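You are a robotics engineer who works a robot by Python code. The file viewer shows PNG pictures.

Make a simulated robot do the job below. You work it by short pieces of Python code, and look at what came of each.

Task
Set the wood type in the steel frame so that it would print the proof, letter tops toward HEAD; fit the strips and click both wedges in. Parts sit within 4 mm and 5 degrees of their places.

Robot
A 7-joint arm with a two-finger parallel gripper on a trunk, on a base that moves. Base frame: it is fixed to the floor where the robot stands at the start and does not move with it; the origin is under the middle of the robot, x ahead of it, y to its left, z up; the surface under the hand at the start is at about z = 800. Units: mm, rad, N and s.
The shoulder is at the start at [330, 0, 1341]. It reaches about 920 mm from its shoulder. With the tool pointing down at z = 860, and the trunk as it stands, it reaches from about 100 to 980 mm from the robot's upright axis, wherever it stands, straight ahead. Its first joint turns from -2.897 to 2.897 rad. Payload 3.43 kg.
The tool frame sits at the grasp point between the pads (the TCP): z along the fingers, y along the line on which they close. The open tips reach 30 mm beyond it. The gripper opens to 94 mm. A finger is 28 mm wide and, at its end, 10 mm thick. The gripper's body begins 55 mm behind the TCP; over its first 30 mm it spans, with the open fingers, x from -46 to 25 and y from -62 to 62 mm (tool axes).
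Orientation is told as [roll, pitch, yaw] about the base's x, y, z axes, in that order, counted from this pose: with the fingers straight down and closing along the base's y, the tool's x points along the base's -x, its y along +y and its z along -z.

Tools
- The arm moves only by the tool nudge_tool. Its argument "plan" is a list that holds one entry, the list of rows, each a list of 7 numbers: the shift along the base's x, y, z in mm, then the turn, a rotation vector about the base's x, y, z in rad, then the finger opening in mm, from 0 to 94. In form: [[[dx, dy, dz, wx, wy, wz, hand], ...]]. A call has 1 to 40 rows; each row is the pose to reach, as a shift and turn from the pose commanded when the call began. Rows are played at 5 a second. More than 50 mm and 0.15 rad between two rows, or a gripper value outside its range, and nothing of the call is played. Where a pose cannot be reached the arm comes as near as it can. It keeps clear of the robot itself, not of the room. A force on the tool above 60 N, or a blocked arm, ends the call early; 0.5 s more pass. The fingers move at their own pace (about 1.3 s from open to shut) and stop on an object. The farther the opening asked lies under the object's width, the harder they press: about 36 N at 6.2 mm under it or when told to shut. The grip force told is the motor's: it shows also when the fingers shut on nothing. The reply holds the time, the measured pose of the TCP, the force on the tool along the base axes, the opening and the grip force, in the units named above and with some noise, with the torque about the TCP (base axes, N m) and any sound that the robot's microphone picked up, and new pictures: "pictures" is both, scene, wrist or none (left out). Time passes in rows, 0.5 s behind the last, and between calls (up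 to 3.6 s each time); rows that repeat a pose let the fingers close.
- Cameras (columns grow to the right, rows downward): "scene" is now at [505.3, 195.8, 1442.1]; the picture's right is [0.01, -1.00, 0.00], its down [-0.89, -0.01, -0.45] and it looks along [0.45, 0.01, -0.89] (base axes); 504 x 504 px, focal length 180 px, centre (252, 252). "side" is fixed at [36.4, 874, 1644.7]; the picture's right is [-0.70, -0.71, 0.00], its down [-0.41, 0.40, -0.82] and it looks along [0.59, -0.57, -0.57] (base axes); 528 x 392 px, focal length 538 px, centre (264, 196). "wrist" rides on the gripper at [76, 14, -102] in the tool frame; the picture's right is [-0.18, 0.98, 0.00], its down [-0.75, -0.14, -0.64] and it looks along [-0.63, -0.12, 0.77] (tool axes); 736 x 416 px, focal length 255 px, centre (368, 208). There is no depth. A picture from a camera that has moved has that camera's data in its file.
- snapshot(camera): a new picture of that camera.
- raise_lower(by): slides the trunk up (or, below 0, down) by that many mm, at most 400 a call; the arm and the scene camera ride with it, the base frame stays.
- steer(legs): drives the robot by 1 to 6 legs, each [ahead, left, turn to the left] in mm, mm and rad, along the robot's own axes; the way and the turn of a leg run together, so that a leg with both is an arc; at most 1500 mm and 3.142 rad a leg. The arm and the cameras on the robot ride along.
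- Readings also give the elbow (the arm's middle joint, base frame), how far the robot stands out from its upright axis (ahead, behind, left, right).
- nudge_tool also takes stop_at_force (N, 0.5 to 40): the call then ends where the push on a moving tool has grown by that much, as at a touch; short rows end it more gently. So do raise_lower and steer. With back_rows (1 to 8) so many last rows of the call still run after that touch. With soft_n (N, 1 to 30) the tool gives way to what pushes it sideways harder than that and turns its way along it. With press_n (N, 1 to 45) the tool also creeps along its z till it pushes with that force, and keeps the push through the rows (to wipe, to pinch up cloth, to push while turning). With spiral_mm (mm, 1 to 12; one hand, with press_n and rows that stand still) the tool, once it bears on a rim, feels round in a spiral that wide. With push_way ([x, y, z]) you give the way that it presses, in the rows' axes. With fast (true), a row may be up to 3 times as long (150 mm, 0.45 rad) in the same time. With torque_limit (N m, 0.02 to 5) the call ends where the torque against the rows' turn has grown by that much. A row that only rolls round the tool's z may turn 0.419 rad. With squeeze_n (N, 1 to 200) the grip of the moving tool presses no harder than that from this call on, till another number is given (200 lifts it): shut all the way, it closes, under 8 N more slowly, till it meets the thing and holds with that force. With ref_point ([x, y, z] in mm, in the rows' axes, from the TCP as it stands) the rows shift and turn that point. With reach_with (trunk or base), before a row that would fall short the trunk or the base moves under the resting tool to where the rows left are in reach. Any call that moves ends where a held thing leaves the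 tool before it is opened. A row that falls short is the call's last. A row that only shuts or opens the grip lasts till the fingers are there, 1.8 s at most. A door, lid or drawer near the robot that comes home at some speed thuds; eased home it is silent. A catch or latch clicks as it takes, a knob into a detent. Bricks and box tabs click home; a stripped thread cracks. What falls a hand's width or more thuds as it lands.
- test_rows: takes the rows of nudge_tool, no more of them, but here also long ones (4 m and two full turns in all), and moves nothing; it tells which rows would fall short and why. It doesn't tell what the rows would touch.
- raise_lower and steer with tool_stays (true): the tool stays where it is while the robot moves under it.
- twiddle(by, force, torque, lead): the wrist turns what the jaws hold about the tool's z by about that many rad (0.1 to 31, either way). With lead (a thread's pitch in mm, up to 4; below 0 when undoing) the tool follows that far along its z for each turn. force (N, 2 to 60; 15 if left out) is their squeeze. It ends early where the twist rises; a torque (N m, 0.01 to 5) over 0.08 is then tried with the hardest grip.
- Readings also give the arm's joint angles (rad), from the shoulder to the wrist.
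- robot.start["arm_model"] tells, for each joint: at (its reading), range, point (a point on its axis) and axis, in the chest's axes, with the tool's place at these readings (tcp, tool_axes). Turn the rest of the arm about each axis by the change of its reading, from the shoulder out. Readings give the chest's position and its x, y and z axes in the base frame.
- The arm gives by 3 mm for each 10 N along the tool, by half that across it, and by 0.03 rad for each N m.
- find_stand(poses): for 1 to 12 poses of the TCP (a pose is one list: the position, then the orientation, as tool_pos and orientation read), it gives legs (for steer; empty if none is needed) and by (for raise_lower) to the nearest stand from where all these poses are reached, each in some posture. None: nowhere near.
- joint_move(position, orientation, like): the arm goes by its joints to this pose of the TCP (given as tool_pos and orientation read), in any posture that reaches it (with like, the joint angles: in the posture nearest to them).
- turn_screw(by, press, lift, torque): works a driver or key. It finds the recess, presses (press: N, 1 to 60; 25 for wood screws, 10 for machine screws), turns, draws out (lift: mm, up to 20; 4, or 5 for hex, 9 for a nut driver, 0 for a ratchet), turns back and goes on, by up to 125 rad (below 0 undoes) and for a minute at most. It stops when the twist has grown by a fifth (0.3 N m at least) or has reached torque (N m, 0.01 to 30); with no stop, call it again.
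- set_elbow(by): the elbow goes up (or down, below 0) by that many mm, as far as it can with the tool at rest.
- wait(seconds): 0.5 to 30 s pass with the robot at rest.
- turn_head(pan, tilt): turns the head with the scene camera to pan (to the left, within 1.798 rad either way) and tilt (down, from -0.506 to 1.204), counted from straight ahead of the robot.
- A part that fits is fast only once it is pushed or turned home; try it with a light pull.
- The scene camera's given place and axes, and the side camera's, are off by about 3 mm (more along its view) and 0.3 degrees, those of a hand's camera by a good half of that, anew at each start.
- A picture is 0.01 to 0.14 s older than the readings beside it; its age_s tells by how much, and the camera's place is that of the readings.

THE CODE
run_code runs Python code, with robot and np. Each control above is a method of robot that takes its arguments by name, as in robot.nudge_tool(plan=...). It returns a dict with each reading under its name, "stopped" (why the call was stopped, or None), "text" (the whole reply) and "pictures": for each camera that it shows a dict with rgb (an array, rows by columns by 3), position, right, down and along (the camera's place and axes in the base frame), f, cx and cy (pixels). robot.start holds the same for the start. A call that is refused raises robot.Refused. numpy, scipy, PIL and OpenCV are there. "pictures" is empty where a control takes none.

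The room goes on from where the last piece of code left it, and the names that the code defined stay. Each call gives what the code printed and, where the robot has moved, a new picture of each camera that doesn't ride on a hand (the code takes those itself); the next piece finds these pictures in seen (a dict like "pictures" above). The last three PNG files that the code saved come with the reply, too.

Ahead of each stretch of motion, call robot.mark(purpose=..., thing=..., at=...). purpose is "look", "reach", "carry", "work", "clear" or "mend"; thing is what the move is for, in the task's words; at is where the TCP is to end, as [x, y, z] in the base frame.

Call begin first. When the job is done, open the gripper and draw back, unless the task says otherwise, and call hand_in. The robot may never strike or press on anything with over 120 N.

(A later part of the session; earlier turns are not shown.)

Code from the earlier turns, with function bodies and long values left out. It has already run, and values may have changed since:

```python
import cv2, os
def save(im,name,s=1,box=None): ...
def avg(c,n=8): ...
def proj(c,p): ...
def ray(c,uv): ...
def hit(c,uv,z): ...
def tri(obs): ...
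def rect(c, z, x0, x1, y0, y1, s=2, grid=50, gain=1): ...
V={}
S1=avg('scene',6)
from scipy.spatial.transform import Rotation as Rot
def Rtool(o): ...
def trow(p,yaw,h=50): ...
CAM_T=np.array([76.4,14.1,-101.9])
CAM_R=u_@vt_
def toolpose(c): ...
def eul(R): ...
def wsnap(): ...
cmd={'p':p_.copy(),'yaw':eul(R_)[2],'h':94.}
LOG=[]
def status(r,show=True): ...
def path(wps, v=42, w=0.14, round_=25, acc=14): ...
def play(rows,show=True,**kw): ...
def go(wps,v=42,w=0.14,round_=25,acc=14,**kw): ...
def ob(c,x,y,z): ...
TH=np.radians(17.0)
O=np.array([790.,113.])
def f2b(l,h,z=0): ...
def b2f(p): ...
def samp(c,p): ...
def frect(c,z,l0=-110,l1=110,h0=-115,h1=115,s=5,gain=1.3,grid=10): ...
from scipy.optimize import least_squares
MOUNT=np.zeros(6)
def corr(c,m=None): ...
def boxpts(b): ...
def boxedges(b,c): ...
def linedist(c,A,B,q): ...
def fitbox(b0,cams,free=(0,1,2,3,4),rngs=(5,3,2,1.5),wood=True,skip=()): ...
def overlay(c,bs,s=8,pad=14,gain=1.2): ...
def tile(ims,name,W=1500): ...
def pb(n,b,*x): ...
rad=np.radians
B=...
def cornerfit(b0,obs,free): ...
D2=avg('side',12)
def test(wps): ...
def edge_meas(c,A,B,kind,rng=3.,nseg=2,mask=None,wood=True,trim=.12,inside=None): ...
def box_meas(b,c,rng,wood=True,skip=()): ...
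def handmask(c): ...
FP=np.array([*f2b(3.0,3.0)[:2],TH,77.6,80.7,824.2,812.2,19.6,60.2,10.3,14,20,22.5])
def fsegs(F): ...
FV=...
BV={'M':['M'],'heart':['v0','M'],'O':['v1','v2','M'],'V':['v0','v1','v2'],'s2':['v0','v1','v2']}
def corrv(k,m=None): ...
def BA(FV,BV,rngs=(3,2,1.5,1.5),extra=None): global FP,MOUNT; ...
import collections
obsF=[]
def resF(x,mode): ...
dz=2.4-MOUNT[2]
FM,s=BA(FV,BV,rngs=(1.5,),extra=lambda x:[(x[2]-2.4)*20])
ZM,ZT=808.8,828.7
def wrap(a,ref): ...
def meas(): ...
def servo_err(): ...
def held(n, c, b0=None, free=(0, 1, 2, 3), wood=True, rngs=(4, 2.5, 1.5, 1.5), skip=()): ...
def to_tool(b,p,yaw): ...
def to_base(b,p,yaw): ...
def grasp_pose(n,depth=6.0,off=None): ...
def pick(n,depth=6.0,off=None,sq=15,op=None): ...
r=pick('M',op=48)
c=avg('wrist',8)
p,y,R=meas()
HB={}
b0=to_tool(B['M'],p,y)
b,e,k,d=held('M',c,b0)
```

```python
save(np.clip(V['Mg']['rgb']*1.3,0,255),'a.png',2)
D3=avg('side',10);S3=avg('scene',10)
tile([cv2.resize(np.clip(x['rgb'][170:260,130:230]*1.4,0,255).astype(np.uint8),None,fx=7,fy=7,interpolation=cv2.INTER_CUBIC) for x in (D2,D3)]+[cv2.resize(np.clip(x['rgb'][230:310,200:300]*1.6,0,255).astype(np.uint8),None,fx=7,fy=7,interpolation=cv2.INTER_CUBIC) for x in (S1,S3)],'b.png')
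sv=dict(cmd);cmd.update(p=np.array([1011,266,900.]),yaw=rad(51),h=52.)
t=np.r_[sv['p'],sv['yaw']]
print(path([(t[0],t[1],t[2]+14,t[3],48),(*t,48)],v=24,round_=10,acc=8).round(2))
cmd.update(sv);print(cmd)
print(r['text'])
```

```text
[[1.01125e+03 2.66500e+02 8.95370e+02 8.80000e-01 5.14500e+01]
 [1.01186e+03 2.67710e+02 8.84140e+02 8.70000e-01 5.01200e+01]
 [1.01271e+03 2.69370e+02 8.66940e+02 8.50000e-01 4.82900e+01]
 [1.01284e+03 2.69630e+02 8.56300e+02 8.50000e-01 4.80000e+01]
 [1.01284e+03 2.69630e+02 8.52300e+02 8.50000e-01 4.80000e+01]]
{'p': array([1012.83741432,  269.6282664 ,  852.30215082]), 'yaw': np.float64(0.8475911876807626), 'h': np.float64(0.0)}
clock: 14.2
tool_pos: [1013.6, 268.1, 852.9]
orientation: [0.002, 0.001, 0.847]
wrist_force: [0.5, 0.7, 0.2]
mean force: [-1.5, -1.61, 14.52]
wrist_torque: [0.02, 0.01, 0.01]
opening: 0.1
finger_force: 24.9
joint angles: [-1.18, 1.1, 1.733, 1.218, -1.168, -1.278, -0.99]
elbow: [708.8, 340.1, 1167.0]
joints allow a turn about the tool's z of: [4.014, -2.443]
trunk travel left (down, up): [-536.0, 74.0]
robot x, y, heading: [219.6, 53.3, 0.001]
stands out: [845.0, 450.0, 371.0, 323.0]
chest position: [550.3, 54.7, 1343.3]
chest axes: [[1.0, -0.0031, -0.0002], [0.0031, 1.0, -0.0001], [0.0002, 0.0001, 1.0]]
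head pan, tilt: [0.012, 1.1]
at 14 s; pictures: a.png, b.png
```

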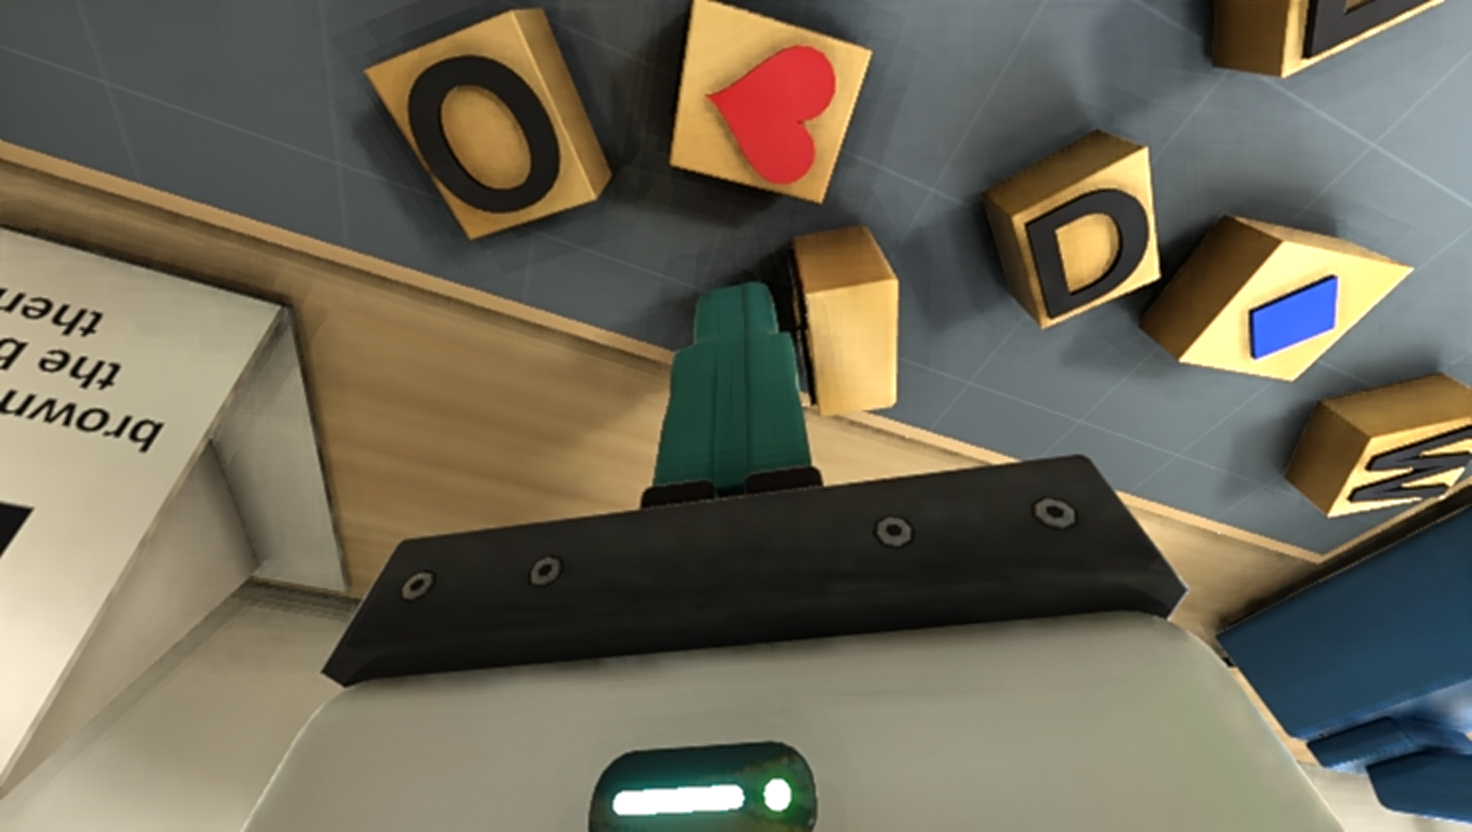

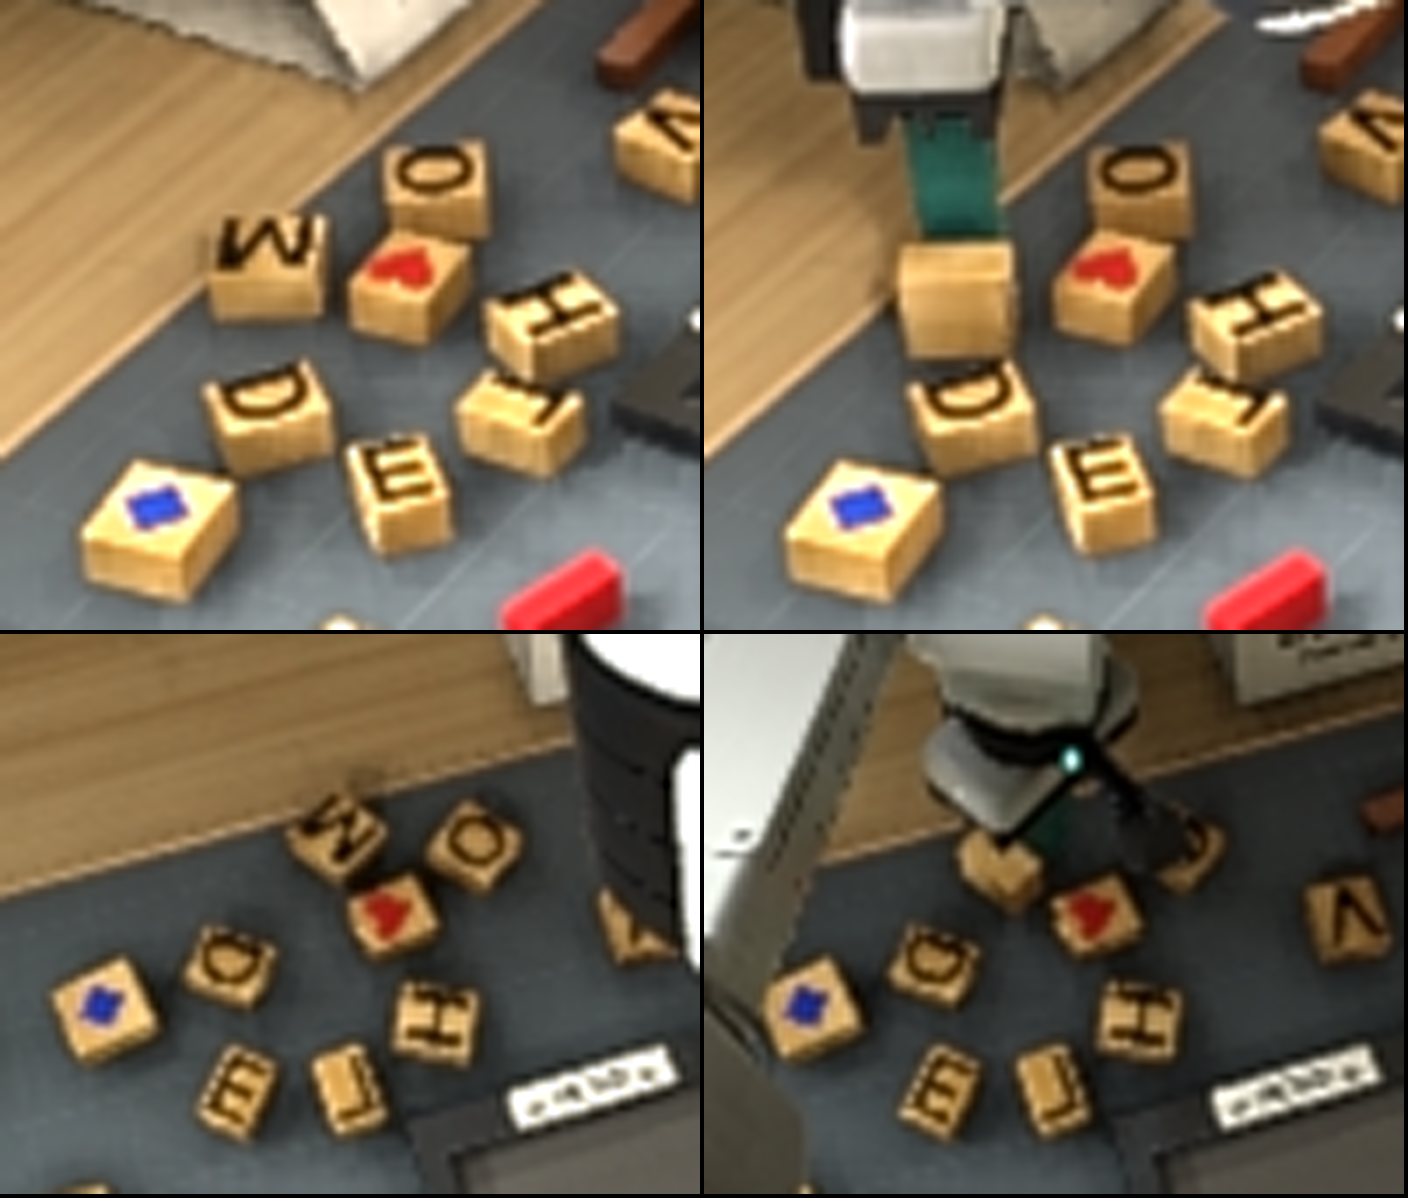

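```python
c=corrv('Mg');p,y,R=meas()
pts=np.array([[806,292],[897,276],[896,405],[821,415]])/2
q=hit(c,pts,ZM+36);print(q.round(1))
b0=[*q.mean(0)[:2],y+np.pi/2,38.5,20,ZM,ZM+36]
b,e,k=fitbox(b0,[c],free=(0,1,2,3,4));pb('Mstand',b,e,k);MS=b.copy()
print(to_tool(b,p,y).round(1))
ims=[overlay(c,[b],5,20)]
for n in ['D','heart','O','dia']:
    cs=[corrv('M'),c]
    if n=='dia': B[n]=np.array([914,383.5,rad(27),39,36,ZM,ZT])
    B[n][5:7]=[ZM,ZT]
    B[n],e,k=fitbox(B[n],cs,free=(0,1,2,3,4));pb(n,B[n],e,k);ims.append(overlay(c,[B[n]],4,8))
tile(ims,'a.png')
ed=np.array([np.cos(b[2]),np.sin(b[2])])
fall=[*(b[:2]+ed*(10+18)),b[2],38.5,36,ZM,ZT]
print(boxpts(fall)[:4,:2].round(1),boxpts(B['D'])[:4,:2].round(1),boxpts(B['heart'])[:4,:2].round(1))
def poly_gap(P1,P2):
    best=-1e9
    for A_,B_ in ((P1,P2),(P2,P1)):
        cen=A_.mean(0)
        for i in range(len(A_)):
            t=A_[(i+1)%len(A_)]-A_[i];n=np.array([t[1],-t[0]])/np.linalg.norm(t)
            if n@(A_[i]-cen)<0:n=-n
            best=max(best,((B_-A_[i])@n).min())
    return best
print(poly_gap(boxpts(fall)[:4,:2],boxpts(B['D'])[:4,:2]),poly_gap(boxpts(fall)[:4,:2],boxpts(B['heart'])[:4,:2]))
```

```text
[[ 985.3  267.7  844.8]
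 [ 969.9  281.1  844.8]
 [ 994.5  309.5  844.8]
 [1009.5  296.   844.8]]
Mstand [990.1 289.2] 139.2 [ 37.1  20.1 808.8 844.8] 0.19 10
[ -0.3  29.8   1.6  37.1  20.1 -44.   -8. ]
D [938.  321.9] 70.3 [ 28.7  36.  808.8 828.7] 0.41 30
heart [965.3 239.4] 114.7 [ 29.6  36.3 808.8 828.7] 0.36 12
O [1006.1  195.4] 54.9 [ 34.   36.1 808.8 828.7] 0.52 23
dia [914.2 383.2] 27.5 [ 38.9  36.  808.8 828.7] 0.24 19
[[942.7 304.7]
 [967.8 333.8]
 [995.1 310.3]
 [969.9 281.2]] [[930.6 343.6]
 [957.6 334. ]
 [945.5 300.1]
 [918.5 309.7]] [[944.3 249.7]
 [971.2 262. ]
 [986.3 229.1]
 [959.5 216.7]]
-4.183305887415579 17.91852887724636
at 14 s; pictures: a.png
```

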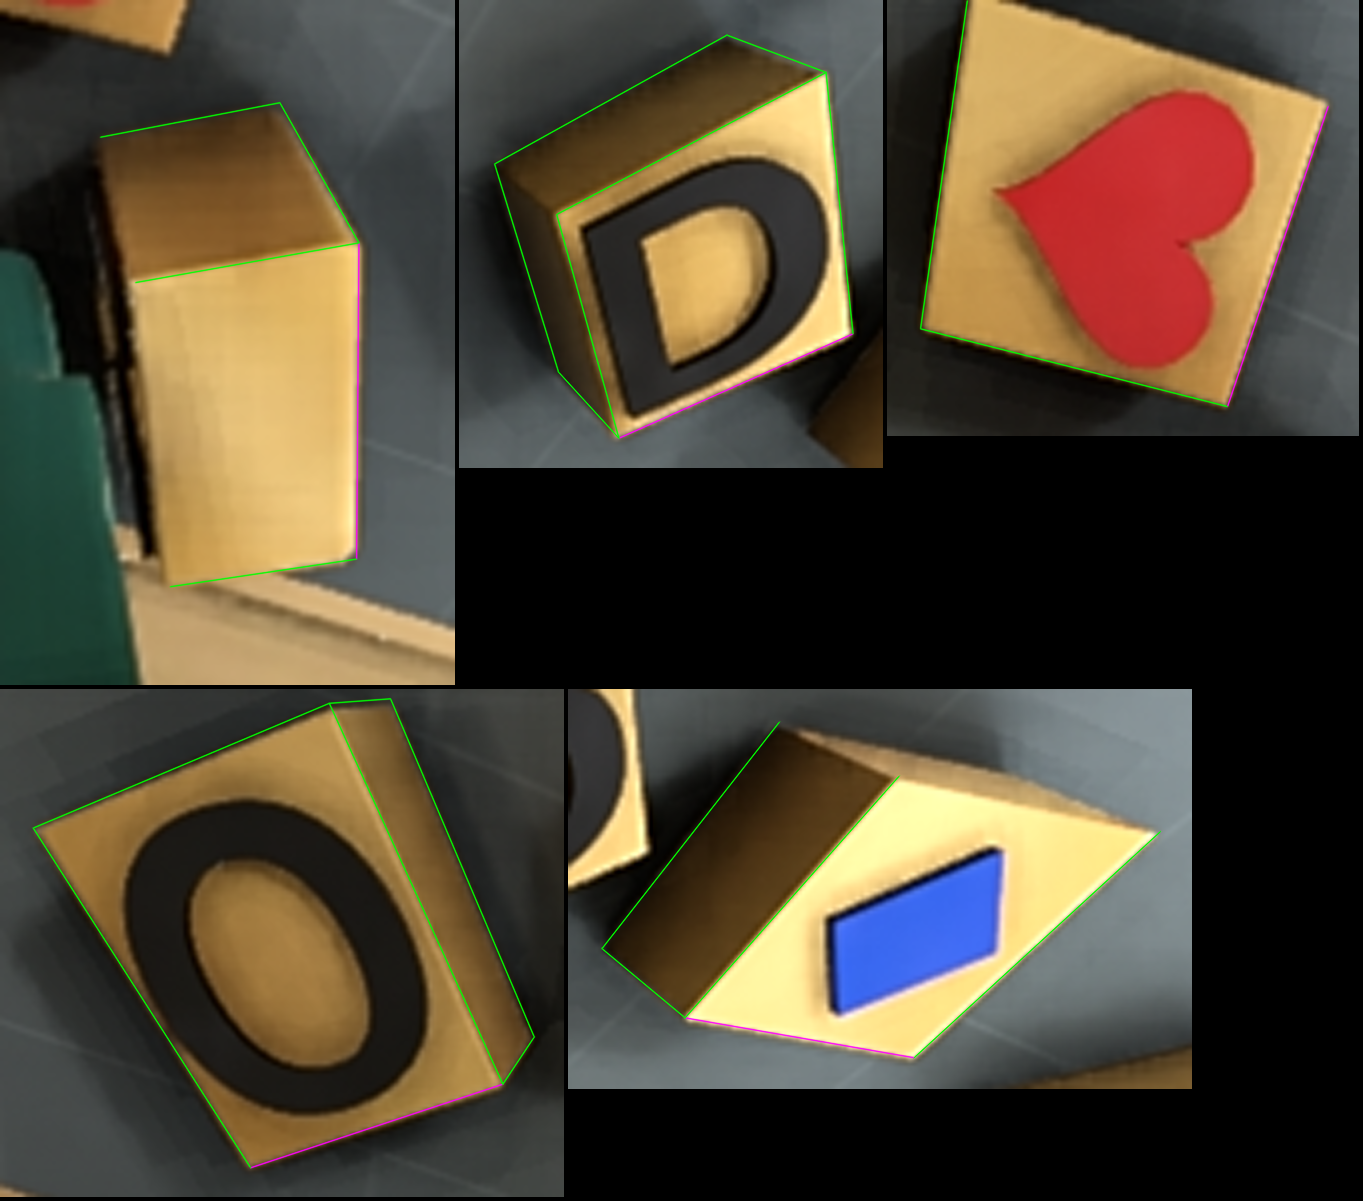

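```python
def sethand(rows,h,zmin=None,k=None):
    rows=np.array(rows);h0=cmd['h']
    if k is None: k=int(np.argmax(rows[:,2]>=zmin)) if zmin is not None else 0
    rows[:k,4]=h0;rows[k:,4]=h;return rows
g=grasp_pose('heart',off=0.3);print(g,np.degrees(g[3]))
robot.mark(purpose="reach",thing="type heart",at=[float(x) for x in g[:3]])
p=cmd['p']
rows=path([(p[0]+1.5,p[1]-1.5,893,cmd['yaw'],0),(g[0],g[1],893,g[3],0)],v=24,round_=12,acc=10)
rows=sethand(rows,46,zmin=880);print(rows.round(1))
r=play(rows)
V['heart']=avg('wrist',8);c=corrv('heart')
b,e,k=fitbox(B['heart'],[c],free=(0,1,2,3,4));pb('heart',b,e,k)
save(np.clip(c['rgb']*1.2,0,255),'a.png',2);tile([overlay(c,[b],6,30)],'b.png')
```

```text
[9.65060779e+02 2.39267519e+02 8.52700000e+02 4.30678620e-01] 24.676067274301634
[[1.0131e+03 2.6940e+02 8.5870e+02 8.0000e-01 0.0000e+00]
 [1.0136e+03 2.6880e+02 8.7410e+02 8.0000e-01 0.0000e+00]
 [1.0090e+03 2.6500e+02 8.9290e+02 8.0000e-01 4.6000e+01]
 [9.9400e+02 2.5620e+02 8.9300e+02 7.0000e-01 4.6000e+01]
 [9.7890e+02 2.4740e+02 8.9300e+02 5.0000e-01 4.6000e+01]
 [9.6880e+02 2.4150e+02 8.9300e+02 5.0000e-01 4.6000e+01]
 [9.6510e+02 2.3930e+02 8.9300e+02 4.0000e-01 4.6000e+01]]
t 16.2 stop None | p [964.4 238.7 895.2] err [-0.7 -0.6  2.2] rpy [-0.03 -0.08 24.6 ] cmdyaw 24.68 | F [-0.6, 0.2, -0.5] T [0.02, -0.01, 0.03] open 45.8 grip 0.2 | q [-1.3   1.18  1.82  1.54 -1.18 -1.33 -0.77] elb [676.7, 369.2, 1192.3]
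heart [966.8 238.7] 115.0 [ 30.6  36.9 808.8 828.7] 0.12 12
at 16 s; pictures: scene, side, a.png, b.png
```

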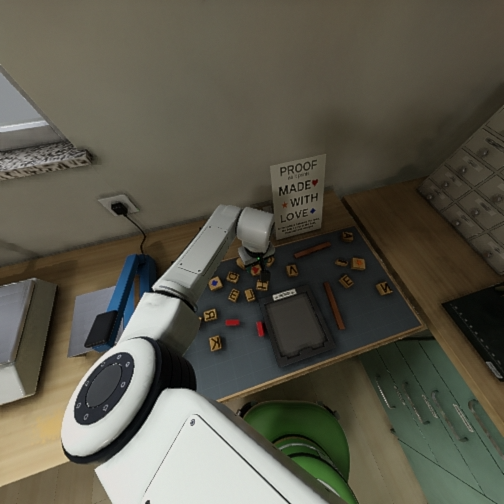

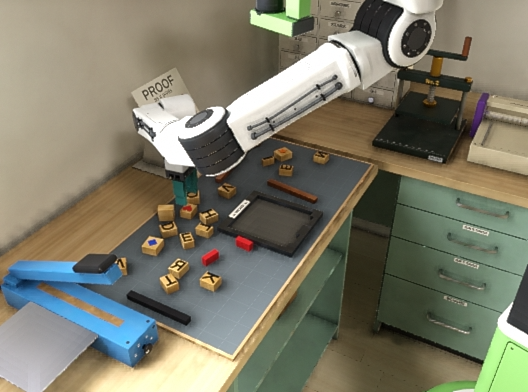

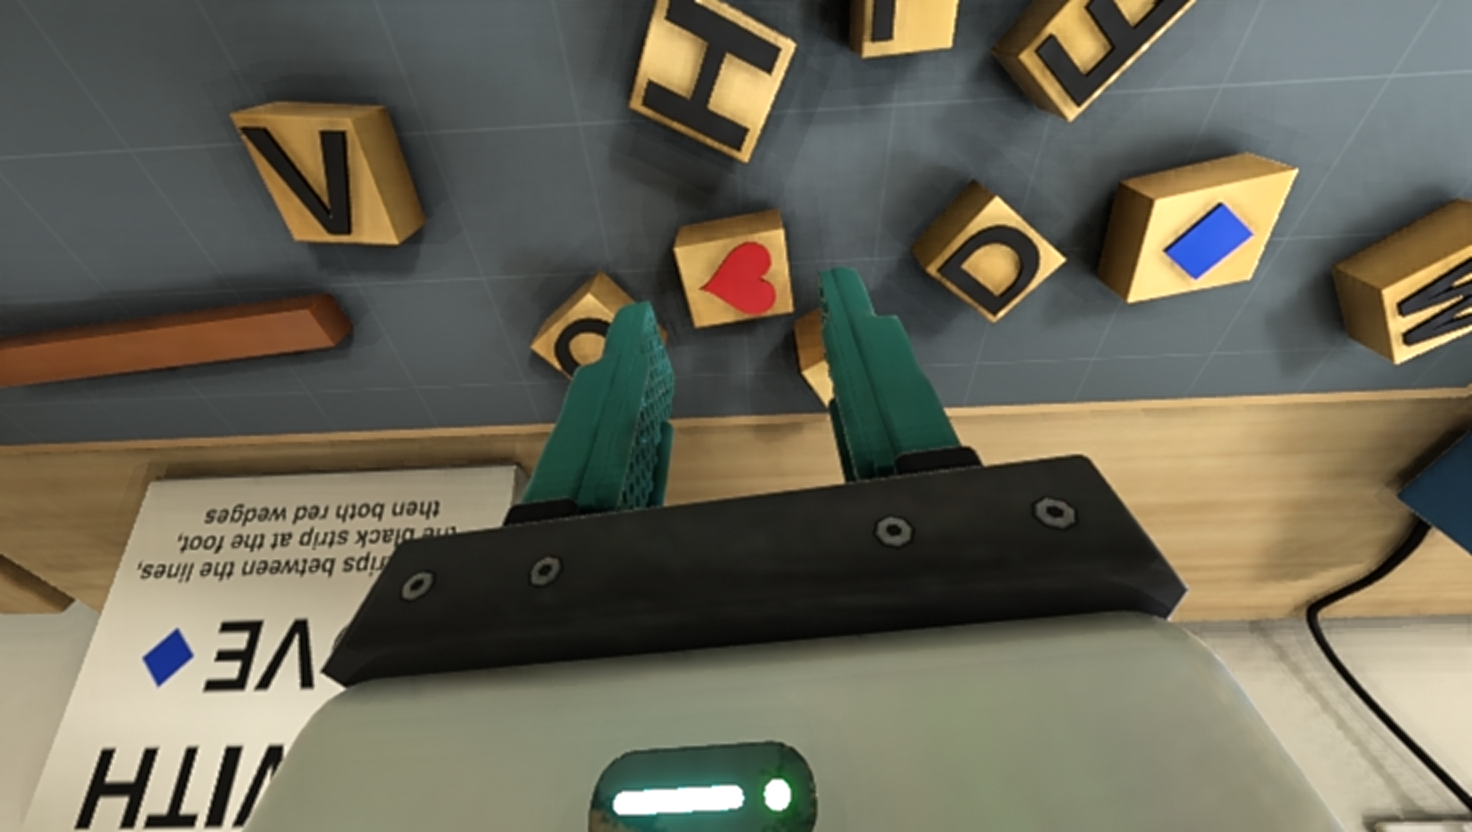

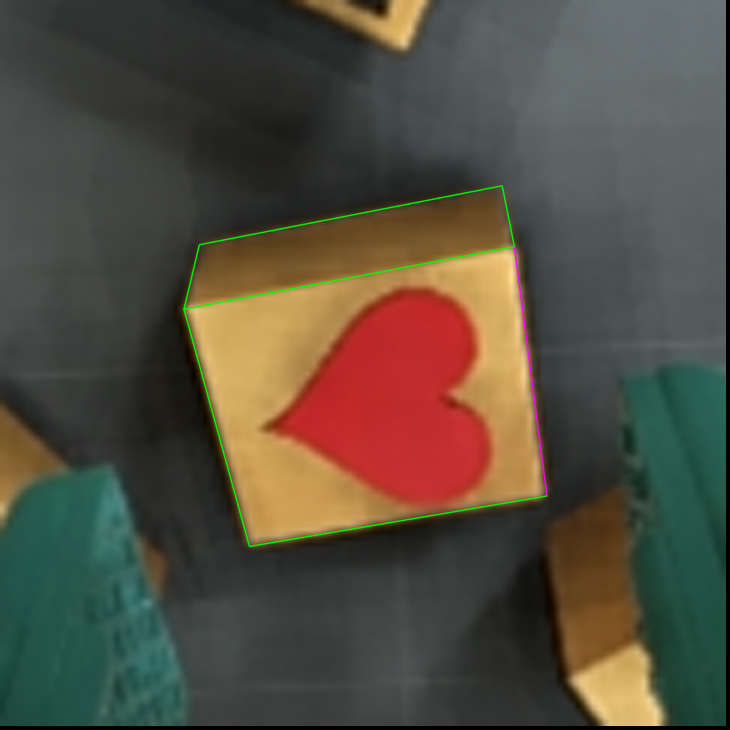

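```python
rs=[robot.snapshot(camera='wrist') for _ in range(5)]
print(rs[0]['text'],rs[0]['taken'])
for r in rs:
    c=r['pictures']['wrist'];p,R=toolpose(c);print((p-cmd['p']).round(2),np.degrees(eul(R)).round(3),c['age_s'])
c2=avg('wrist',8)
print(np.abs(c2['rgb']-V['heart']['rgb']).mean())
for cc in (V['heart'],c2):
    c=corr(cc)
    for n in ['heart','D','V','dia']:
        b=B[n].copy();b[5:7]=[ZM,ZT]
        b,e,k=fitbox(b,[c],free=(0,1,2,3,4));pb(n,b,e,k);print('     d',(b-B[n])[:2].round(1))
for p,R,t,o,cp,cy,q in LOG: print((p-cp).round(1),(t-cp).round(1),np.round(eul(R)-[0,0,cy],4),np.round(o-[0,0,cy],4))
```

```text
taken 
[-0.67 -0.57  2.22] [-0.03  -0.082 24.6  ] 0.048
[-0.67 -0.57  2.22] [-0.03  -0.082 24.6  ] 0.048
[-0.67 -0.57  2.22] [-0.03  -0.082 24.6  ] 0.048
[-0.67 -0.57  2.22] [-0.03  -0.082 24.6  ] 0.048
[-0.67 -0.57  2.22] [-0.03  -0.082 24.6  ] 0.048
1.1593408148690079
heart [966.8 238.7] 115.0 [ 30.6  36.9 808.8 828.7] 0.12 12
     d [ 1.4 -0.7]
D [939.4 322.7] 70.3 [ 29.7  36.8 808.8 828.7] 0.09 12
     d [1.4 0.9]
V [966.8 107.1] 192.1 [ 33.5  37.  808.8 828.7] 0.09 9
     d [ 1.9 -2.1]
dia [915.2 385.4] 27.3 [ 39.4  36.6 808.8 828.7] 0.13 16
     d [1.  2.1]
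heart [966.7 238.7] 115.0 [ 30.6  36.9 808.8 828.7] 0.12 12
     d [ 1.4 -0.7]
D [939.4 322.7] 70.3 [ 29.7  36.8 808.8 828.7] 0.09 12
     d [1.4 0.9]
V [966.8 107.1] 192.1 [ 33.5  37.  808.8 828.7] 0.09 9
     d [ 1.9 -2.1]
dia [915.2 385.4] 27.3 [ 39.4  36.6 808.8 828.7] 0.13 16
     d [1.  2.1]
[-0.8  0.3  0.1] [-0.2 -1.9  1.2] [ 0.0006 -0.0002 -0.001 ] [ 0.001  -0.003  -0.0022]
[-1.4 -0.6  0.4] [ 0.3 -1.9 -0.2] [-0.0028 -0.0019 -0.002 ] [-0.002  -0.003  -0.0021]
[ 0.5 -1.1  8.6] [-0.3 -2.   8.8] [0.0097 0.0037 0.003 ] [0.01   0.005  0.0034]
[-0.2  0.1  0.5] [ 0.8 -1.5  0.6] [ 0.0008  0.0019 -0.001 ] [ 0.002   0.001  -0.0006]
[-0.7 -0.6  2.2] [ 0.  -1.   0.5] [-0.0005 -0.0014 -0.0013] [-0.001   0.     -0.0007]
at 16 s; pictures: none, as the robot has not moved
```

```python
OFF=np.array([0.2,-1.6,0.5])
def camR(c):
    M=np.stack([c['right'],c['down'],c['along']],1);u,_,vt=np.linalg.svd(M);return (u@vt)@CAM_R.T
def mk(c,p,sig=.5):
    c['tp']=np.array(p,float);c['tR']=camR(c);c['dx']=np.zeros(6);c['sig']=sig;c['mask']=handmask(c);return c
def corr(c,m=None,dx=None):
    m=MOUNT if m is None else m;dx=c['dx'] if dx is None else dx
    R=Rot.from_rotvec(dx[3:]).as_matrix()@c['tR'];p=c['tp']+dx[:3]
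    Rc=R@Rot.from_rotvec(m[3:]).as_matrix()@CAM_R
    return {'rgb':c['rgb'],'mask':c['mask'],'f':c['f'],'cx':c['cx'],'cy':c['cy'],'position':p+R@(CAM_T+m[:3]),'right':Rc[:,0],'down':Rc[:,1],'along':Rc[:,2],'p':p,'R':R}
def corrv(k,m=None): return corr(V[k],m)
mk(V['v0'],[670.4,-226.9,1025.0],1.0);mk(V['v1'],toolpose(V['v1'])[0]+OFF,.6)
mk(V['v2'],LOG[0][4]+OFF);mk(V['M'],LOG[1][4]+OFF);mk(V['Mg'],LOG[3][4]+OFF);mk(V['heart'],LOG[4][4]+OFF)
def istype(n): return n not in('s1','s2','s3','w1','w2','Ms')
def BA(FV,BV,rngs=(3,2,1.5),fing=True,verbose=True):
    global FP,MOUNT
    names=list(BV);vs=sorted(set(FV)|{k for v in BV.values() for k in v});nb=19+7*len(names)
    for rng in rngs:
        cs={k:corrv(k) for k in vs};S_=fsegs(FP);FM=[]
        for k,l in FV.items():
            for s in l:
                for q,w in edge_meas(cs[k],*S_[s],'x',rng,mask=cs[k]['mask'],wood=False,nseg=3): FM.append((k,s,q,w*.7))
        BM=[(n,k,i,j,q,w) for n in names for k in BV[n] for i,j,q,w in box_meas(B[n],cs[k],rng)]
        x0=np.concatenate([MOUNT,FP]+[B[n] for n in names]+[V[k]['dx'] for k in vs]+[[.5]])
        def res(x):
            m=x[:6];cc={k:corr(V[k],m,x[nb+6*i:nb+6*i+6]) for i,k in enumerate(vs)};S_=fsegs(x[6:19]);Pn={n:boxpts(x[19+7*i:26+7*i]) for i,n in enumerate(names)}
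            r=[w*linedist(cc[k],*S_[s],q) for k,s,q,w in FM]+[w*linedist(cc[k],Pn[n][i],Pn[n][j],q) for n,k,i,j,q,w in BM]
            r+=list(m[:3]/2.*.3)+list(m[3:]/.003*.3)+list(.01*(x-x0))
            for i,k in enumerate(vs): r+=list(x[nb+6*i:nb+6*i+3]/V[k]['sig']*.3)+list(x[nb+6*i+3:nb+6*i+6]/.0008*.3)
            ty=[i for i,n in enumerate(names) if istype(n)]
            for i in ty[1:]: r+=list((x[19+7*i+4:19+7*i+7]-x[19+7*ty[0]+4:19+7*ty[0]+7])*2)
            c=cc[vs[0]]
            for k,op,sg,xx,uv in obsF: r+=list(.6*(proj(c,c['p']+c['R']@np.array([np.sign(xx)*13.8,sg*(op/2+x[-1]),30]))-uv))
            return np.array(r)
        s=least_squares(res,x0,loss='soft_l1',f_scale=.35,x_scale=np.r_[1,1,1,.003,.003,.003,1,1,.01,[1]*10,[1,1,.02,1,1,1,1]*len(names),[1,1,1,.003,.003,.003]*len(vs),1],max_nfev=25)
        MOUNT=s.x[:6].copy();FP=s.x[6:19].copy()
        for i,n in enumerate(names): B[n]=s.x[19+7*i:26+7*i].copy()
        for i,k in enumerate(vs): V[k]['dx']=s.x[nb+6*i:nb+6*i+6].copy()
    print('rms',np.sqrt(np.mean(s.fun**2)).round(3),len(s.fun),'mount',MOUNT[:3].round(2),np.degrees(MOUNT[3:]).round(3),'gap',s.x[-1].round(2))
    print('frame',FP[:2].round(2),np.degrees(FP[2]).round(2),FP[3:].round(2))
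    if verbose:
        for n in names: pb(n,B[n])
        for k in vs: print(k,V[k]['dx'][:3].round(2),np.degrees(V[k]['dx'][3:]).round(3))
    return FM,s
B['H']=np.array([909,216,rad(80),30,36,ZM,ZT]);B['W'][5:7]=[ZM,ZT]
for n in ['H','W']:
    B[n],e,k=fitbox(B[n],[corrv('heart' if n=='H' else 'M')],free=(0,1,2,3));pb(n,B[n],e,k)
BV={'heart':['v0','M','Mg','heart'],'M':['M'],'O':['v1','v2','M','Mg'],'V':['v0','v1','v2','heart'],'s2':['v0','v1','v2'],'D':['M','Mg','heart'],'dia':['M','Mg','heart'],'H':['v0','heart'],'W':['M','Mg','heart']}
import time;t0=time.time()
FM,s=BA(FV,BV,rngs=(4,2.5,1.5));print(time.time()-t0)
```

```text
H [910.1 216.2] 79.9 [ 29.5  36.  808.8 828.7] 0.32 4
W [910.4 483.8] 149.5 [ 43.2  35.9 808.8 828.7] 0.19 16
rms 0.18 562 mount [-0.91 -1.4   0.75] [-0.033  0.154  0.117] gap 0.86
frame [791.42 114.13] 16.99 [ 77.56  80.8  823.36 811.78  19.73  60.18  10.17  14.14  18.42  22.38]
heart [965.6 236.9] 114.5 [ 30.3  36.3 810.3 830.1]
M [1012.7  266.6] 138.2 [ 38.7  36.3 810.3 830.1]
O [1006.6  192.7] 54.0 [ 34.2  36.2 810.4 830.1]
V [965.3 106.8] 191.7 [ 33.1  36.3 810.4 830.1]
s2 [846.3 -21.5] 9.2 [ 15.9 153.5 810.7 823.5]
D [938.9 319.9] 70.2 [ 29.   36.2 810.4 830.1]
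dia [915.4 381.5] 26.9 [ 38.9  36.1 810.3 830.1]
H [910.3 215.7] 80.3 [ 31.2  36.3 810.4 830.1]
W [911.  482.8] 149.2 [ 43.1  36.  810.2 830.1]
M [-0.15 -0.25  0.19] [0.002 0.008 0.019]
Mg [0.37 0.09 0.31] [ 0.025  0.015 -0.006]
heart [-0.18  0.46 -0.65] [-0.041 -0.002  0.013]
v0 [-0.32 -0.47  0.18] [ 0.029 -0.003  0.001]
v1 [ 0.25  0.28 -0.22] [-0.01   0.003 -0.033]
v2 [-0.08 -0.33  0.08] [-0.002  0.013 -0.01 ]
65.43024826049805
at 16 s; pictures: none, as the robot has not moved
```

```python
cmd['p']=cmd['p']+OFF;OFF=np.zeros(3);ZM,ZT=810.3,830.1
for n in ['A','star','E2','N','s1']:
    B[n]=np.array(B[n],float)
for n in ['A','star','E2','N']:
    B[n][5:7]=[ZM,ZT];B[n][1]-=2;B[n],e,k=fitbox(B[n],[corrv('v1')],free=(0,1,2,3,4));pb(n,B[n],e,k)
RES=[]
def status(r,show=True):
    t=np.array(r['tool_pos']);o=np.array(r['orientation']);RES.append(t-cmd['p'])
    if show:
        print('t',r['clock'],'stop',r['stopped'],'| cmd',cmd['p'].round(1),round(np.degrees(cmd['yaw']),1),'err',(t-cmd['p']).round(1),np.degrees([o[0],o[1],wrap(o[2],cmd['yaw'])-cmd['yaw']]).round(2),'| F',r['wrist_force'],r.get('mean force',''),'T',r['wrist_torque'],'open',r['opening'],'grip',r['finger_force'],'| j7',r['joint angles'][6],'elb',np.round(r['elbow']))
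        for l in r['text'].split('\n'):
            if any(w in l.lower() for w in ['sound','click','thud','short','heard','stop']): print('   >>',l)
def play(rows,show=True,**kw):
    rows=np.array(rows,float)
    for i in range(0,len(rows),40):
        ch=rows[i:i+40]
        pl=[[float(x) for x in (*(q[:3]-cmd['p']),0,0,q[3]-cmd['yaw'],min(94,max(0,q[4])))] for q in ch]
        r=robot.nudge_tool(plan=[pl],**kw)
        cmd['p']=ch[-1,:3].copy();cmd['yaw']=ch[-1,3];cmd['h']=ch[-1,4]
        if r['stopped']:
            cmd['p']=np.array(r['tool_pos'],float);cmd['yaw']=wrap(r['orientation'][2],cmd['yaw']);break
    status(r,show);return r
def view(name=None,n=8):
    c=mk(avg('wrist',n),cmd['p'])
    if name: V[name]=c
    return c
def yawof(c): return wrap(eul(c['R'])[2],cmd['yaw'])
def toolcam(c):
    cc=corr(c);T=np.diag([-1.,1,-1])@cc['R'].T
    d={k:cc[k] for k in ['rgb','mask','f','cx','cy']};d['position']=T@(cc['position']-cc['p'])
    for k in ['right','down','along']: d[k]=T@cc[k]
    return d
def grasp_pose(n,depth=6.5,off=None):
    b=B[n];yaw=wrap(b[2]-np.pi/2,cmd['yaw'])
    if off is None: off=-max(0,14.9-b[3]/2)
    return np.array([b[0]-off*np.cos(yaw),b[1]-off*np.sin(yaw),b[6]-depth+30,yaw])
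def line(t,h=None,step=5.):
    h=cmd['h'] if h is None else h
    a=np.r_[cmd['p'],cmd['yaw']];t=np.array(t,float);n=max(1,int(np.ceil(np.linalg.norm(t[:3]-a[:3])/step)))
    return [[*(a+(t-a)*(i+1)/n),h] for i in range(n)]
def descend(g):
    a=np.r_[cmd['p'],cmd['yaw']];n=max(2,int(np.ceil((a[2]-g[2])/5.)));rows=[]
    for i in range(n):
        f=(i+1)/n;q=a+(g-a)*min(1,f*2);q[2]=a[2]+(g[2]-a[2])*f;rows.append([*q,cmd['h']])
    return play(rows,stop_at_force=3.5)
def pick(n,depth=6.5,off=None,sq=15):
    g=grasp_pose(n,depth,off)
    r=descend(g)
    if r['stopped'] or abs(r['wrist_force'][2])>3: print('TOUCH');return False
    r=play([[*g,0]],squeeze_n=sq)
    return r
def heldfit(n,c,b0=None,free=(0,1,2,3),**kw):
    if b0 is None: b0=to_tool(B[n],cmd['p'],cmd['yaw'])
    d=toolcam(c);b,e,k=fitbox(b0,[d],free=free,**kw);pb('held '+n,b,e,k);HB[n]=b;return overlay(d,[b],6,25)
r=pick('heart')
if r:
    c=view('heart_g');pb('pred',to_tool(B['heart'],cmd['p'],cmd['yaw']));tile([heldfit('heart',c)],'a.png')
```

```text
A [1110.6 -126.7] -95.8 [ 33.   35.  810.3 830.1] 0.09 8
star [ 994.  -140.5] 170.6 [ 41.8  36.7 810.3 830.1] 0.08 9
E2 [925.5 -81.9] -145.8 [ 25.8  36.7 810.3 830.1] 0.13 12
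N [ 901.8 -207.8] 15.2 [ 31.8  36.6 810.3 830.1] 0.08 11
t 18.3 stop None | cmd [965.6 236.9 853.6] 24.5 err [-0.9  0.3  0.1] [-0.06  0.    0.17] | F [-0.2, 0.1, 0.8]  T [0.01, 0.01, 0.01] open 45.8 grip 0.1 | j7 -0.742 elb [ 678.  354. 1173.]
t 19.6 stop None | cmd [965.6 236.9 853.6] 24.5 err [0.1 0.5 0.6] [ 0.    0.17 -0.  ] | F [-0.3, 0.2, 2.1] [-0.48, -0.33, 0.47] T [0.02, -0.02, 0.03] open 35.4 grip 12.9 | j7 -0.738 elb [ 679.  358. 1172.]
pred [0. 0.] 90.0 [ 30.3  36.3 -43.3 -23.5]
held heart [1.1 0.2] 90.7 [ 30.   36.3 -43.3 -23.5] 0.1 8
at 20 s; pictures: scene, side, a.png
```

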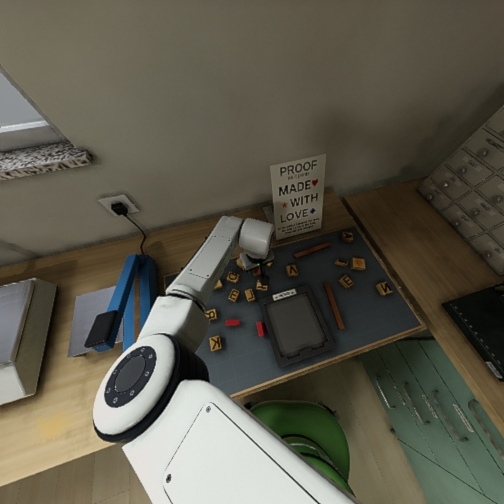

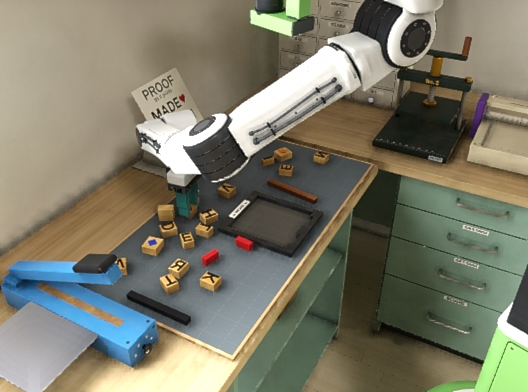

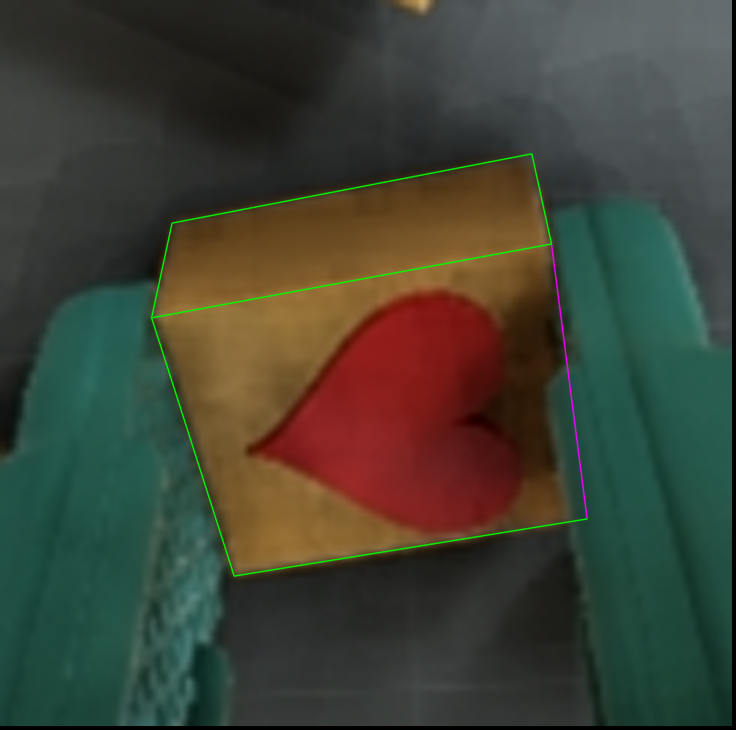

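```python
def setframe():
    global O,TH,PY
    O=FP[:2].copy();TH=FP[2];PY=TH-np.pi/2
setframe()
ZF=811.7
PLACED=[]
def boxmask(c,bs,dil=5):
    m=np.zeros(c['rgb'].shape[:2],np.uint8)
    for b in bs:
        bb=np.array(b,float);bb[6]+=1.5 if bb[6]-bb[5]>15 else 0
        P_=boxpts(bb)
        if ((P_-c['position'])@c['along']).min()<20: continue
        cv2.fillConvexPoly(m,cv2.convexHull(np.round(proj(c,P_)).astype(np.int32)),1)
    return cv2.dilate(m,np.ones((dil,dil),np.uint8))>0
def frame_vis(c):
    l,h=b2f(c['position']);a,b=FP[3:5];v=['oL','oR','oH','oF','head','left','right','footL','footM','footR','pkL','pkR']
    if h<b-20:v.append('headB')
    if l>-a+20:v.append('rightB')
    if l<a-20:v.append('leftB')
    return v
def localize(c,heldb=None,boxes=(),rngs=(3,2,1.5),show=True,fr=True):
    for rng in rngs:
        cc=corr(c);occ=[B[n] for n in B if n!=heldb and n in PLACED]+([to_base(HB[heldb],cc['p'],yawof(cc))] if heldb else [])
        m=cc['mask']|boxmask(cc,occ);S_=fsegs(FP);FM=[];BM=[]
        if fr:
          for s in frame_vis(cc):
            A_,B_=S_[s];L=np.linalg.norm(B_-A_);n=max(1,int(L/20))
            for i in range(n):
                for q,w in edge_meas(cc,A_+(B_-A_)*i/n,A_+(B_-A_)*(i+1)/n,'x',rng,mask=m,wood=False,nseg=1,trim=.08): FM.append((s,q,w*.7))
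        for n in boxes:
            c2=dict(cc);c2['mask']=cc['mask']|boxmask(cc,[to_base(HB[heldb],cc['p'],yawof(cc))] if heldb else [])
            BM+=[(boxpts(B[n])[i],boxpts(B[n])[j],q,w) for i,j,q,w in box_meas(B[n],c2,rng)]
        def res(x):
            k=corr(c,None,x)
            return np.array([w*linedist(k,*S_[s],q) for s,q,w in FM]+[w*linedist(k,a,b,q) for a,b,q,w in BM]+list(x[:3]/.6*.3)+list(x[3:]/.0008*.3))
        s=least_squares(res,c['dx'],loss='soft_l1',f_scale=.25,x_scale=[1,1,1,.002,.002,.002]);c['dx']=s.x
    if show: print('loc dx',c['dx'][:3].round(2),np.degrees(c['dx'][3:]).round(2),'rms',np.sqrt(np.mean(s.fun**2)).round(2),len(FM),len(BM),'| in frame l,h',(b2f(c['tp']+c['dx'][:3])-b2f(c['tp'])).round(2),'yaw err',np.degrees(yawof(corr(c))-cmd['yaw']).round(2))
    return c
def fover(c,bs=(),s=3,box=(180,0,560,260),gain=1.4):
    cc=corr(c);x0,y0,x1,y1=box
    a=cv2.resize(np.clip(cc['rgb'][y0:y1,x0:x1]*gain,0,255).astype(np.uint8),None,fx=s,fy=s,interpolation=cv2.INTER_CUBIC)
    def ln(A_,B_,col):
        q=(proj(cc,np.array([A_,B_]))-[x0,y0])*s-.5
        cv2.line(a,tuple(np.round(q[0]*16).astype(int)),tuple(np.round(q[1]*16).astype(int)),col,1,cv2.LINE_AA,4)
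    for k,(A_,B_) in fsegs(FP).items():
        if k[-1]!='B': ln(A_,B_,(0,255,255))
    for b in bs:
        P_=boxpts(b)
        for i,j,k in boxedges(b,cc): ln(P_[i],P_[j],(0,255,0))
    return a
def tcp_for(n,l,h,zb,dyaw=0.,ang=np.pi/2):
    # TCP pose that puts held piece n at frame (l,h), underside at zb
    b=HB[n];yaw=wrap(PY,cmd['yaw'])+dyaw;c,s=np.cos(yaw),np.sin(yaw);q=f2b(l,h)
    return np.array([q[0]-(c*b[0]-s*b[1]),q[1]-(s*b[0]+c*b[1]),zb-b[5],yaw])
def carry(n,l,h,zb=838,zc=893,via=(),v=42):
    t=tcp_for(n,l,h,zb);t[3]=PY;p=cmd['p']
    robot.mark(purpose="carry",thing=NAMES.get(n,'type '+n),at=[float(x) for x in tcp_for(n,l,h,ZF)[:3]])
    y0=cmd['yaw']
    return play(path([(p[0],p[1],zc-3,y0,0)]+[(*q,0) for q in via]+[(t[0],t[1],zc-3,t[3],0),(*t,0)],v=v,round_=14,acc=12))
NAMES={'heart':'type heart','dia':'type diamond','star':'type star','E1':'type E','E2':'type E','s1':'brown strip','s2':'brown strip','s3':'black strip','w1':'red wedge','w2':'red wedge'}
LI,HI=FP[3],FP[4]
r=carry('heart',LI-15-2.5,HI-18-2.5)
c=view('heart_h');im=heldfit('heart',c,HB['heart']);localize(c,'heart')
cc=corr(c);tile([fover(c,[to_base(HB['heart'],cc['p'],yawof(cc))])],'a.png')
```

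```text
t 23.5 stop None | cmd [831.  190.2 881.3] -73.0 err [ 0.  -0.1  0.6] [0.29 0.11 0.13] | F [0.3, 0.0, -0.9]  T [0.03, 0.03, -0.05] open 35.3 grip 12.9 | j7 0.522 elb [ 641.  408. 1255.]
held heart [0.8 0.3] 90.7 [ 29.6  36.3 -43.3 -23.5] 0.15 8
loc dx [-0.52 -1.07  0.25] [-0.01  0.02  0.03] rms 0.23 31 0 | in frame l,h [-0.87 -0.81] yaw err 0.12
at 23 s; pictures: scene, side, a.png
```

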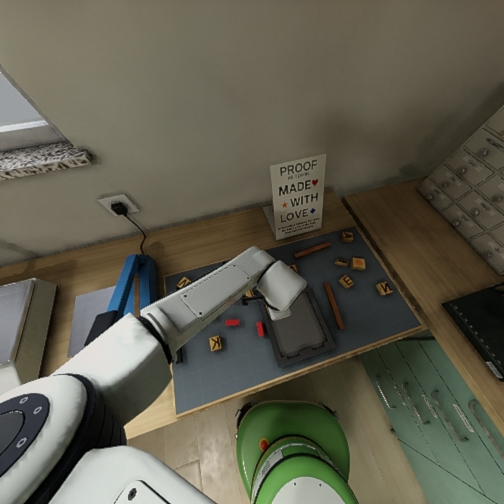

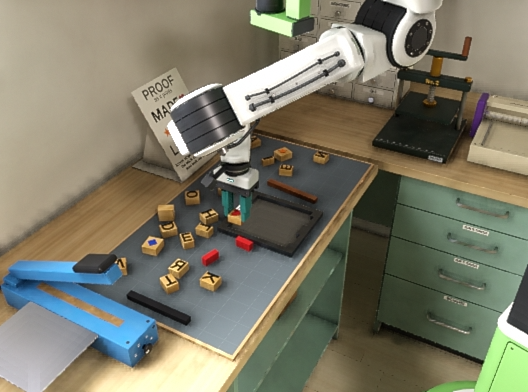

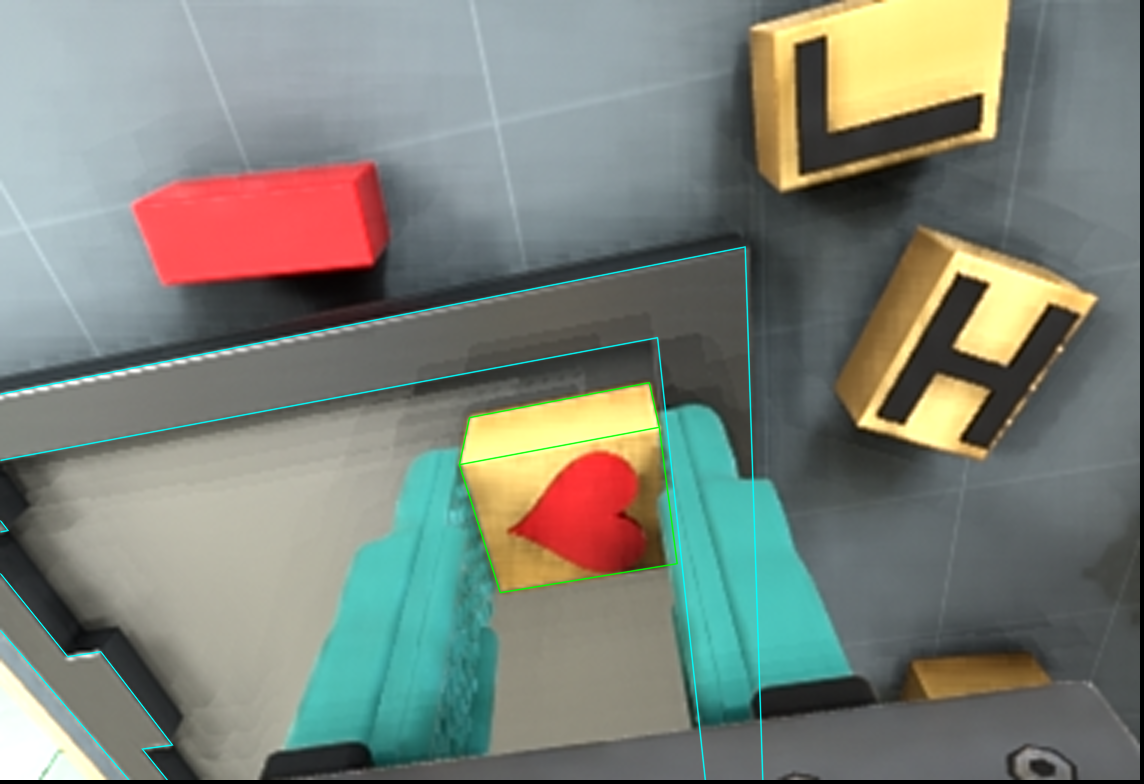

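```python
def inframe(b):
    l,h=b2f(b[:2]);return np.array([l,h,np.degrees(wrap(b[2]-TH,0)),b[3],b[4],b[5],b[6]])
def heldnow(n,c):
    cc=corr(c);return to_base(HB[n],cc['p'],yawof(cc))
def tgt(n,c,l,h,zb,ang=0.,dyaw=None):
    # commanded pose, corrected by what the picture c shows
    cc=corr(c);ey=yawof(cc)-cmd['yaw'];b=HB[n]
    yaw=wrap(TH+ang-b[2],cmd['yaw']) if dyaw is None else wrap(PY,cmd['yaw'])+dyaw
    co,s=np.cos(yaw),np.sin(yaw);q=f2b(l,h)
    t=np.array([q[0]-(co*b[0]-s*b[1]),q[1]-(s*b[0]+co*b[1]),zb-b[5],yaw-ey]);t[:2]-=c['dx'][:2]
    return t
def seq(pts,steps,h=0):
    a=np.r_[cmd['p'],cmd['yaw']];rows=[]
    for t,st in zip(pts,steps):
        n=max(1,int(np.ceil(np.linalg.norm(t[:3]-a[:3])/st-1e-6)))
        rows+=[[*(a+(t-a)*(i+1)/n),h] for i in range(n)];a=t
    return rows
def lower(n,c,l,h,dl=-2.,dh=-2.,F=4.):
    z0=cmd['p'][2]+HB[n][5]
    pts=[tgt(n,c,l+dl,h+dh,z0-4.5),tgt(n,c,l+dl,h+dh,ZF+1.2),tgt(n,c,l,h,ZF+.2)]
    return play(seq(pts,[5.5,5,1.6]),stop_at_force=F)
def check(n,name=None,box=(180,0,560,260),boxes=(),free=(0,1,2,3)):
    c=view(name);heldfit(n,c,HB[n],free=free);localize(c,n,boxes=boxes);b=heldnow(n,c);f=inframe(b)
    print('  in frame',f.round(2),'left edge',round(f[0]+f[3]/2,2),'right edge',round(f[0]-f[3]/2,2),'head edge',round(f[1]+18,2))
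    return c,fover(c,[b]+[B[k] for k in PLACED],box=box)
HB['heart'][3]=29.9
r=lower('heart',c,LI-14.95-.1,HI-18-.3)
c,im=check('heart','heart_p');tile([im],'a.png')
```

```text
t 25.8 stop stopped in row 8: the force on the tool changed by as much as was asked; the commanded pose now lies on the row's line, as far along as the tool got | cmd [832.2 193.4 857.1] -73.8 err [0. 0. 0.] [0.23 0.06 0.  ] | F [0.1, 1.4, 1.6]  T [-0.01, -0.01, 0.0] open 35.3 grip 13.1 | j7 0.559 elb [ 644.  400. 1239.]
   >> stopped in row 8: the force on the tool changed by as much as was asked; the commanded pose now lies on the row's line, as far along as the tool got
held heart [0.8 0.4] 91.4 [ 29.9  36.3 -43.3 -23.5] 0.1 6
loc dx [ 0.32 -0.64  0.13] [-0.01  0.01  0.01] rms 0.17 25 0 | in frame l,h [-0.7   0.11] yaw err -0.03
  in frame [6.2400e+01 6.2640e+01 5.9000e-01 2.9880e+01 3.6260e+01 8.1396e+02
 8.3373e+02] left edge 77.34 right edge 47.46 head edge 80.64
at 26 s; pictures: scene, side, a.png
```

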